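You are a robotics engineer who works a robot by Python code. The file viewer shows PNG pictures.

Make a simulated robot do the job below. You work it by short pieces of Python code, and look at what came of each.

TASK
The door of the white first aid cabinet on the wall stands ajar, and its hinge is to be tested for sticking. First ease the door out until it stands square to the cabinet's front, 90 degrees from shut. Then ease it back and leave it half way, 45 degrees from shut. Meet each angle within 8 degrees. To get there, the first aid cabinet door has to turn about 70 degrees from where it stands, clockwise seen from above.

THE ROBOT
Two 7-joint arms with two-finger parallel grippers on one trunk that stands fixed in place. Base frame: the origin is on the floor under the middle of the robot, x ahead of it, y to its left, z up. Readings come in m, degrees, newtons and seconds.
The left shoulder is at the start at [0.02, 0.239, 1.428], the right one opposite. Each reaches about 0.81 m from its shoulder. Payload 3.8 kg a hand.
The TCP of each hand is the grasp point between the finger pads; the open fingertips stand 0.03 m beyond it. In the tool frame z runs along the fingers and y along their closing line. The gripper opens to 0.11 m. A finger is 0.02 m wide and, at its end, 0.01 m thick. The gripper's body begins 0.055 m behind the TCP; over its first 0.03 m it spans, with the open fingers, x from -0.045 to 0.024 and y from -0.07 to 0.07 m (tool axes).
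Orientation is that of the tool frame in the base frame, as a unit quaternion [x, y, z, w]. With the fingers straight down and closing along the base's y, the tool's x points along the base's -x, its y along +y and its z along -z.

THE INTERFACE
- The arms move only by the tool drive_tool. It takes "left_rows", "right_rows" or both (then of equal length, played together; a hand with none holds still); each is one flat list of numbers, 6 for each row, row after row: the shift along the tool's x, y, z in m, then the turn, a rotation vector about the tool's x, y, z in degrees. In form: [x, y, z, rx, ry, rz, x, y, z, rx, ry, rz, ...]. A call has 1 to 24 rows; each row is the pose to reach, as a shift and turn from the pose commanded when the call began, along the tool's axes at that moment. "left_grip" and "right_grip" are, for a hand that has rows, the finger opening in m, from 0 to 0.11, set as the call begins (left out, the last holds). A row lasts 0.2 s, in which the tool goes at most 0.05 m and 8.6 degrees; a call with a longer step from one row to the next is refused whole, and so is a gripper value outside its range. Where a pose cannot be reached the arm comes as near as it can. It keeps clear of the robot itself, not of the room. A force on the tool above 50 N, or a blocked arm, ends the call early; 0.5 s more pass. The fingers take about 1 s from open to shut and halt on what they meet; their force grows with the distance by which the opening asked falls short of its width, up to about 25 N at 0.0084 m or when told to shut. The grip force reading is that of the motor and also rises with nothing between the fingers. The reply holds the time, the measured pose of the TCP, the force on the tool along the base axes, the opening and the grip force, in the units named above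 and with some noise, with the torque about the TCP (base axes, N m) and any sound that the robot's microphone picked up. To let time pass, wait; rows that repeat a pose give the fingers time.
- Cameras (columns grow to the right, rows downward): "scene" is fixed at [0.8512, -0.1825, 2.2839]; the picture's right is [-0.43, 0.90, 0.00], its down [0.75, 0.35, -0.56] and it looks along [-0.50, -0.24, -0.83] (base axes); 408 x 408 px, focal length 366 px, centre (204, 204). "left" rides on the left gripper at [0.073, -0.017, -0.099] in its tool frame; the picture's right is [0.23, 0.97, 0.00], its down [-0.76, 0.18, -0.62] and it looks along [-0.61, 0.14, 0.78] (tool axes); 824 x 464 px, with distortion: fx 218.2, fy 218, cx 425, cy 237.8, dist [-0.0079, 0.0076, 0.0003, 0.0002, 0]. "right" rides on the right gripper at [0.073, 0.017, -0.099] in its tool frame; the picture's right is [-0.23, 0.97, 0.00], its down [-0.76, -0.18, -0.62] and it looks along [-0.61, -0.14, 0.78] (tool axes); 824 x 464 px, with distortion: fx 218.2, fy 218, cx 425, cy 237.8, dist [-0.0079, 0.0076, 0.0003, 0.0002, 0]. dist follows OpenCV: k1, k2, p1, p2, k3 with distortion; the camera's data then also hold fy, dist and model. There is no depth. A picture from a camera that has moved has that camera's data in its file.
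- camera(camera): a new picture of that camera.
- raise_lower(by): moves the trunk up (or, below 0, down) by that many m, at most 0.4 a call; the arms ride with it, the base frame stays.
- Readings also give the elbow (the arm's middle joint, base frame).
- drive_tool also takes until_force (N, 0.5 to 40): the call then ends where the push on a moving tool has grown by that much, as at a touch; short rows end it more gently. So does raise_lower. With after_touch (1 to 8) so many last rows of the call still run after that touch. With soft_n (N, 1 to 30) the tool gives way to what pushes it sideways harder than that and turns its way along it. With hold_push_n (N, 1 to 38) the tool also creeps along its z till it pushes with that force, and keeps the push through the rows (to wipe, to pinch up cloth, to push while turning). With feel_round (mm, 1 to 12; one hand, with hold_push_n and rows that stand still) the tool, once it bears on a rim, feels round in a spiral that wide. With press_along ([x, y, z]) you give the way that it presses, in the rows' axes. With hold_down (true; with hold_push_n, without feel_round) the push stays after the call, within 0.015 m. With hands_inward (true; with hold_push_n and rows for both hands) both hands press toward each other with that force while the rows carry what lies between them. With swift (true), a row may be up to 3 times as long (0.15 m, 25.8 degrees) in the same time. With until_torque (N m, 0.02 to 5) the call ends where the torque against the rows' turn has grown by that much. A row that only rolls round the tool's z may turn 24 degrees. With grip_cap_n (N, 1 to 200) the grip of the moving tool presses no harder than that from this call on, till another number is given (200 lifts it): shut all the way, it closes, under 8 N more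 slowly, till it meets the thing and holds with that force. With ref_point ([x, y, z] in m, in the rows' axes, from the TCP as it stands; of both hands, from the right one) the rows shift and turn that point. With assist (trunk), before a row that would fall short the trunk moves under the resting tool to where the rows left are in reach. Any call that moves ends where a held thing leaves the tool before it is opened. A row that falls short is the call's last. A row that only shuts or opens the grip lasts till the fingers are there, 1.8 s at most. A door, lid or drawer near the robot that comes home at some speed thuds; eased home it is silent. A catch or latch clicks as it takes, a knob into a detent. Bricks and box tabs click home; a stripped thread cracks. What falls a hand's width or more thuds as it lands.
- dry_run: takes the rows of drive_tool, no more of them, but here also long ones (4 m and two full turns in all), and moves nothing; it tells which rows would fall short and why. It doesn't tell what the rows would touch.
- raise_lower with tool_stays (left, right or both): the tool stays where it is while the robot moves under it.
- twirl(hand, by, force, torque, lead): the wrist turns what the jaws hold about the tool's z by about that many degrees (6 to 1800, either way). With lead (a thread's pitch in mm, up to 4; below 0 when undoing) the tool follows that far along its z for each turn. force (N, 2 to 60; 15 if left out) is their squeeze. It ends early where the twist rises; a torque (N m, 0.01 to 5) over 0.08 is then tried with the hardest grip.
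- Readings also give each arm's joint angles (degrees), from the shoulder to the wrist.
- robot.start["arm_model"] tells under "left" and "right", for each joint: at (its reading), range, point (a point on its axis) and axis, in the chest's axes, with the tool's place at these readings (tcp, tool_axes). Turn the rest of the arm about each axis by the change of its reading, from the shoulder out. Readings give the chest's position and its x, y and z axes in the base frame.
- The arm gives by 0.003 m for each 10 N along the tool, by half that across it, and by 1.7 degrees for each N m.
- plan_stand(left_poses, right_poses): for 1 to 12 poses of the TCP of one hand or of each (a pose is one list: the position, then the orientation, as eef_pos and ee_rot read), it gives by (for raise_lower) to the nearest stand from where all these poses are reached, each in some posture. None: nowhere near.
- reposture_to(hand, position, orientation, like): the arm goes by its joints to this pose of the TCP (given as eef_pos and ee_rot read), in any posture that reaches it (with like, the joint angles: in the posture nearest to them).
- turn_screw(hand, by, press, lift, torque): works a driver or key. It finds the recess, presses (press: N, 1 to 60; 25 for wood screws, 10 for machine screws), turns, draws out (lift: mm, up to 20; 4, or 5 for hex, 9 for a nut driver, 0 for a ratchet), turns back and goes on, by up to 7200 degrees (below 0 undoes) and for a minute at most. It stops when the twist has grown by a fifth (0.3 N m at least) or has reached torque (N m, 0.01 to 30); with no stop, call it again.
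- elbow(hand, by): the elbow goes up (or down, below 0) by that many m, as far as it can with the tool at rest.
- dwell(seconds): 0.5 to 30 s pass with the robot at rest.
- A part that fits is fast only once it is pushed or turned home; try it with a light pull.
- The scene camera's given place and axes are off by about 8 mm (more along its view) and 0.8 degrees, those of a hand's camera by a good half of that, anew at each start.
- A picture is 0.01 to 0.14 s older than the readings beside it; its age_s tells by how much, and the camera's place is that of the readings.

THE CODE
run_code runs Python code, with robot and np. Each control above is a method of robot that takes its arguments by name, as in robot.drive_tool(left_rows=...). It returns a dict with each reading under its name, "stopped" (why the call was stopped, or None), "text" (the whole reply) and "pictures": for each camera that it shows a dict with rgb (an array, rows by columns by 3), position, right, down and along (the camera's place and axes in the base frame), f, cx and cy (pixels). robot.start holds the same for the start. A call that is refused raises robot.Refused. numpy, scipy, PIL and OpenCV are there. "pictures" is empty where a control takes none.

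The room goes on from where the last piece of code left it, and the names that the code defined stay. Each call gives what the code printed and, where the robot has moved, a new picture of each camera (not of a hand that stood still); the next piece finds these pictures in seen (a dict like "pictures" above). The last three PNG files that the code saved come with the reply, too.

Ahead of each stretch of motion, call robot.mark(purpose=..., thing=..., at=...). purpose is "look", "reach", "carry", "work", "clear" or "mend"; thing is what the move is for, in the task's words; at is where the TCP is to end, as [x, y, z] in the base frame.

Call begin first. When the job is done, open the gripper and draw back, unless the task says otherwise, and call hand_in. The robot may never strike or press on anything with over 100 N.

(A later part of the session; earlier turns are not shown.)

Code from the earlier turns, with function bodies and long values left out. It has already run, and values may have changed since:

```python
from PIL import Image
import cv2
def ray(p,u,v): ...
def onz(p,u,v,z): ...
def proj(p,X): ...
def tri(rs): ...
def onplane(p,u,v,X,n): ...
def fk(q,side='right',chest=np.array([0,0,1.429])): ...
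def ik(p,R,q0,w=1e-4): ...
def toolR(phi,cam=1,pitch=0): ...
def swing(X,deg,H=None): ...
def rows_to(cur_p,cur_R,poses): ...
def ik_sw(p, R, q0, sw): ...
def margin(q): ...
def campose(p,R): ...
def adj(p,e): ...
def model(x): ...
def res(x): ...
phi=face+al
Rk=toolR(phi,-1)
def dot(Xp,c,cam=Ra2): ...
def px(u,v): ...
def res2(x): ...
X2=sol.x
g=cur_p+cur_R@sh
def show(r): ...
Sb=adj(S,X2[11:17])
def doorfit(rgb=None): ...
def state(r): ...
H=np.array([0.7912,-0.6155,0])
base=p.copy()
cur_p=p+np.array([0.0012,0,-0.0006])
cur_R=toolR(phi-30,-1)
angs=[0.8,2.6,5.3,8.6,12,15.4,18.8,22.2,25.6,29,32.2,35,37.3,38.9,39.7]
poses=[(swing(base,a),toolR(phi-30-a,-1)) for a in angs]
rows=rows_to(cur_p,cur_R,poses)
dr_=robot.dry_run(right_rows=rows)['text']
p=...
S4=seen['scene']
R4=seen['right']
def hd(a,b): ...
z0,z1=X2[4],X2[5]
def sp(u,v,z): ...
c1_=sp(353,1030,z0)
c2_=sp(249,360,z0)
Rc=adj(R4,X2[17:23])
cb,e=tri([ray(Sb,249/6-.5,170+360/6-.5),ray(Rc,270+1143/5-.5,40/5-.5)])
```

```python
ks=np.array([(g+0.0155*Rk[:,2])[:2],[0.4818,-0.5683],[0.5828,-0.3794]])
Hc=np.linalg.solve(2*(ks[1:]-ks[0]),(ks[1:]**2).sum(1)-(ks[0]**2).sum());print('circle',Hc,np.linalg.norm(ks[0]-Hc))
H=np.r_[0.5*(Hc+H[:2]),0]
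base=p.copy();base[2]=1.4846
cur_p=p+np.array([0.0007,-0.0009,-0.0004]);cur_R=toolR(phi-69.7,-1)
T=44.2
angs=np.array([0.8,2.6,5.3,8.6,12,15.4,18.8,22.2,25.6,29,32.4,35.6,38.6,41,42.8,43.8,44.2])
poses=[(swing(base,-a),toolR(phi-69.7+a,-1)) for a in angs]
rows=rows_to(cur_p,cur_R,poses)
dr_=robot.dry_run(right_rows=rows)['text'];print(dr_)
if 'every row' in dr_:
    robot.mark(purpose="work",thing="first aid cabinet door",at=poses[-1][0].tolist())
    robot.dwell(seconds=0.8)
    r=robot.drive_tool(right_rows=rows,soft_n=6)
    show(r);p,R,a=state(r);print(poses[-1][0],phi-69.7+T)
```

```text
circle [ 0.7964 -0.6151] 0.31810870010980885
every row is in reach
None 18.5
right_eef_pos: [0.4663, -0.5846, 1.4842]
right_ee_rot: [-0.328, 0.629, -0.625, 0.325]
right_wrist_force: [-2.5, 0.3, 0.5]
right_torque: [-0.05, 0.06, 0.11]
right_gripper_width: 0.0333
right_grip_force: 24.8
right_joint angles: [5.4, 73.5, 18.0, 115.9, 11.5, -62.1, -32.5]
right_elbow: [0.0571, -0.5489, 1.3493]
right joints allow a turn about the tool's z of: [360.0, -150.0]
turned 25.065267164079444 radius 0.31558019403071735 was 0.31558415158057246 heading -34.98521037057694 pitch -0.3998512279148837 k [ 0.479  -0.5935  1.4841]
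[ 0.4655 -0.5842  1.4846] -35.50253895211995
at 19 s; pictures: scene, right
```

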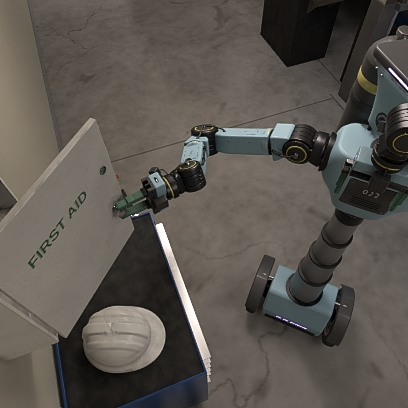

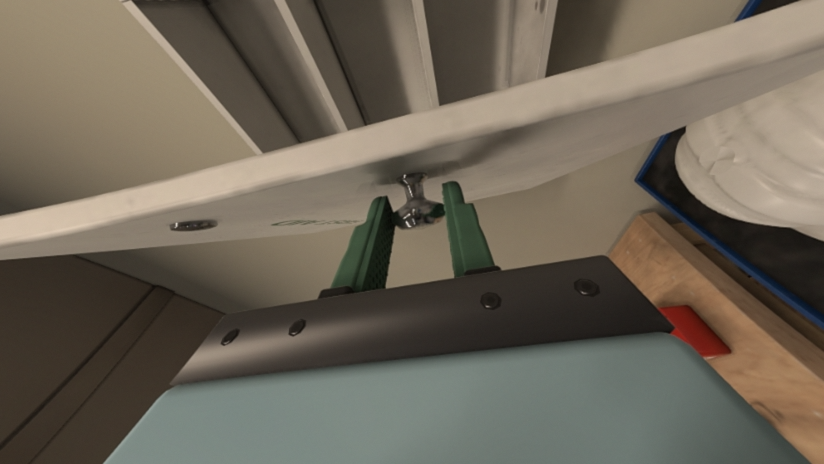

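```python
S5=seen['scene']
def overlay(Sx,name):
    im=Image.fromarray(Sx['rgb']).crop((0,100,180,360)).resize((900,1300),Image.BICUBIC);im.save(name)
overlay(S5,'a.png')
cur_R=R.copy();cur_p=p.copy()
nn=np.array([0,1.,0]);out=p-0.10*R[:,2]+0.04*nn
ss=[0.06,0.22,0.45,0.7,0.9,1.0]
rows=rows_to(cur_p,cur_R,[(p+(out-p)*s,R) for s in ss])
print(robot.dry_run(right_rows=rows)['text'],out)
```

```text
every row is in reach [ 0.3844 -0.4873  1.4849]
at 19 s; pictures: scene, a.png
```

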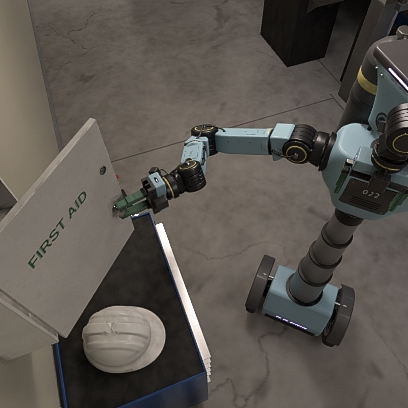

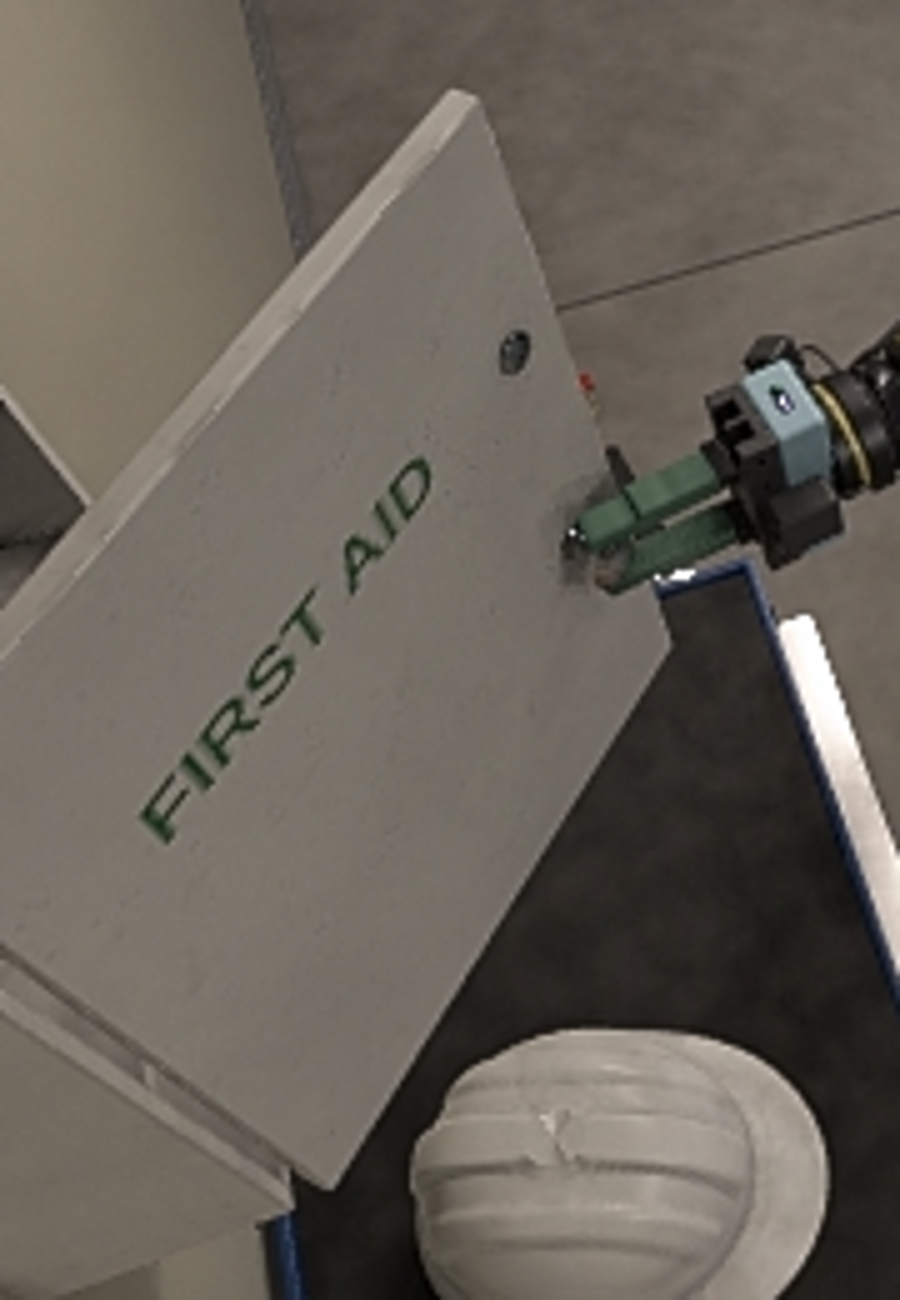

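```python
def sq(u,v,z): return onz(Sb,u/5-.5,100+v/5-.5,z)
a1=(225.45-hd(sq(333,1190,z0),sq(671,650,z0)))%360;a2=(225.45-hd(sq(0,610,z1),sq(450,89,z1)))%360
print('open',a1,a2)
if abs(a1-45)<3.5:
    robot.mark(purpose="clear",thing="knob of the first aid cabinet door",at=out.tolist())
    r=robot.drive_tool(right_rows=[0,0,0,0,0,0],right_grip=0.06);show(r)
    if r['right_gripper_width']>0.05:
        r=robot.drive_tool(right_rows=rows,right_grip=0.09);show(r)
```

```text
open 44.88453340626768 44.77678384898218
None 19.2
right_eef_pos: [0.4675, -0.5851, 1.4819]
right_ee_rot: [-0.328, 0.633, -0.623, 0.323]
right_wrist_force: [-0.8, -0.1, -1.1]
right_mean force: [-0.61, 0.06, 0.1]
right_torque: [0.02, -0.01, 0.0]
right_gripper_width: 0.0595
right_grip_force: 0.0
right_joint angles: [5.9, 73.6, 17.4, 115.7, 11.5, -62.3, -32.2]
right_elbow: [0.056, -0.5503, 1.3481]
right joints allow a turn about the tool's z of: [360.0, -150.0]
None 20.8
right_eef_pos: [0.3854, -0.4883, 1.4834]
right_ee_rot: [-0.328, 0.633, -0.623, 0.323]
right_wrist_force: [-0.1, 0.4, -0.7]
right_torque: [-0.01, -0.02, 0.01]
right_gripper_width: 0.0903
right_grip_force: 0.0
right_joint angles: [-0.7, 67.0, 27.6, 142.0, 10.5, -84.9, -34.5]
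right_elbow: [0.0453, -0.5393, 1.3137]
right joints allow a turn about the tool's z of: [320.0, -150.0]
at 21 s; pictures: scene, right
```

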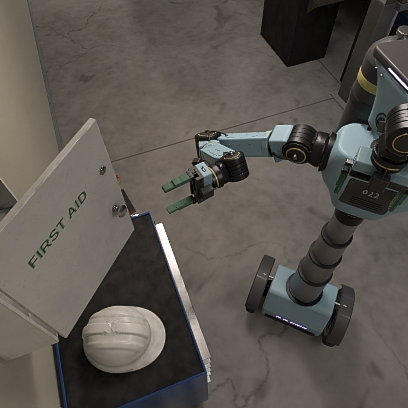

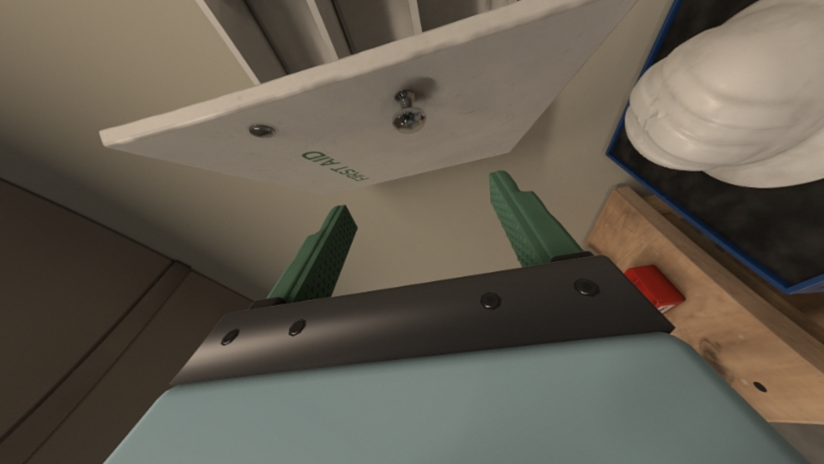

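```python
import time
time.sleep(2)
S6=robot.camera(camera='scene')['pictures']['scene']
overlay(S6,'a.png')
A=cv2.cvtColor(S5['rgb'],cv2.COLOR_RGB2GRAY);B=cv2.cvtColor(S6['rgb'],cv2.COLOR_RGB2GRAY)
pts=np.float32([[[93,119]],[[102.5,170]],[[84,195]],[[32,263]]])
print(cv2.calcOpticalFlowPyrLK(A,B,pts,None,winSize=(15,15),maxLevel=1)[0]-pts)
```

```text
[[[-0.0781 -0.0186]]

 [[-0.1666  0.0505]]

 [[-0.0769 -0.0347]]

 [[-0.0159 -0.0197]]]
at 21 s; pictures: a.png
```

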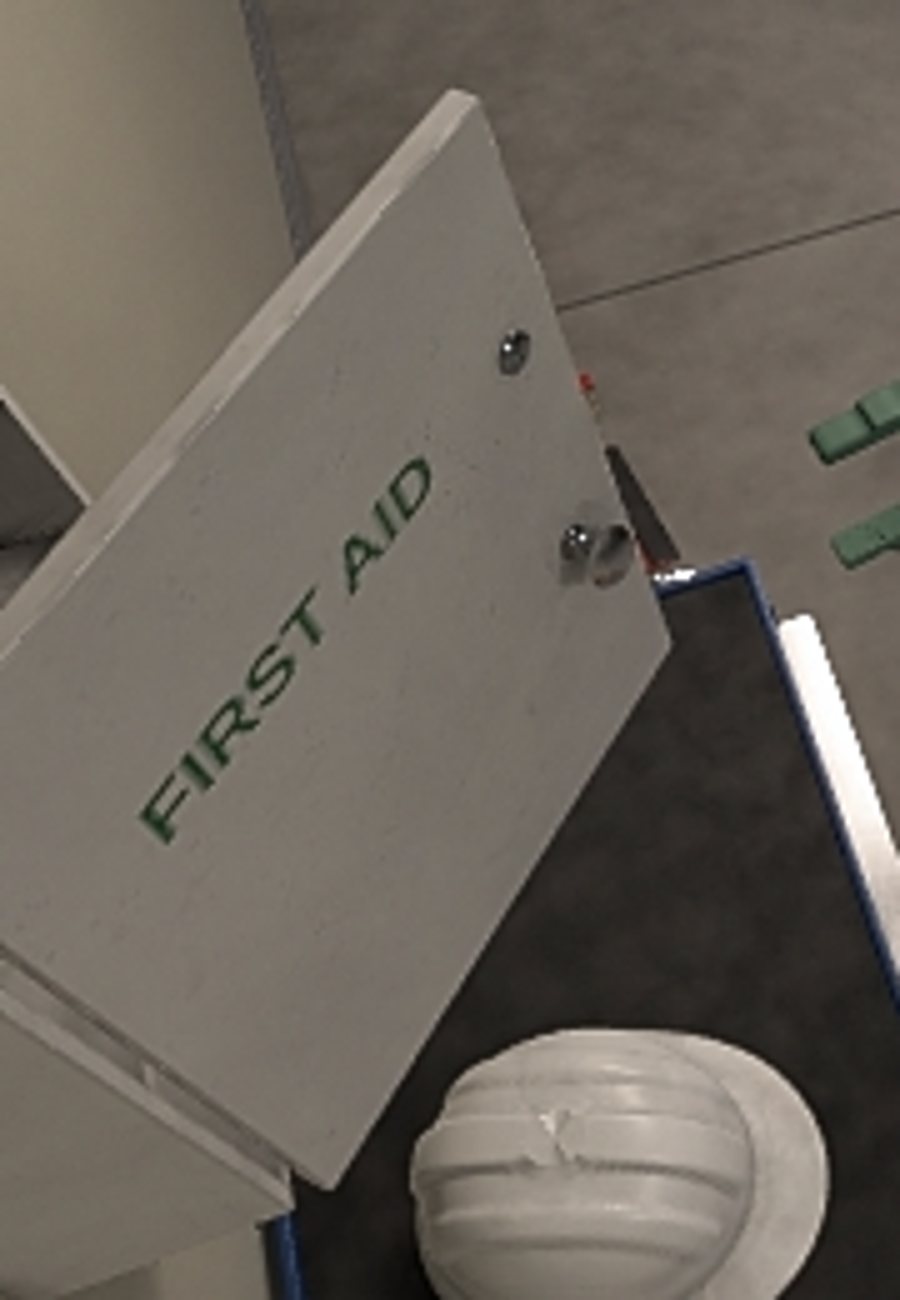

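Request:
hand_in()

```text
Handed in.
```

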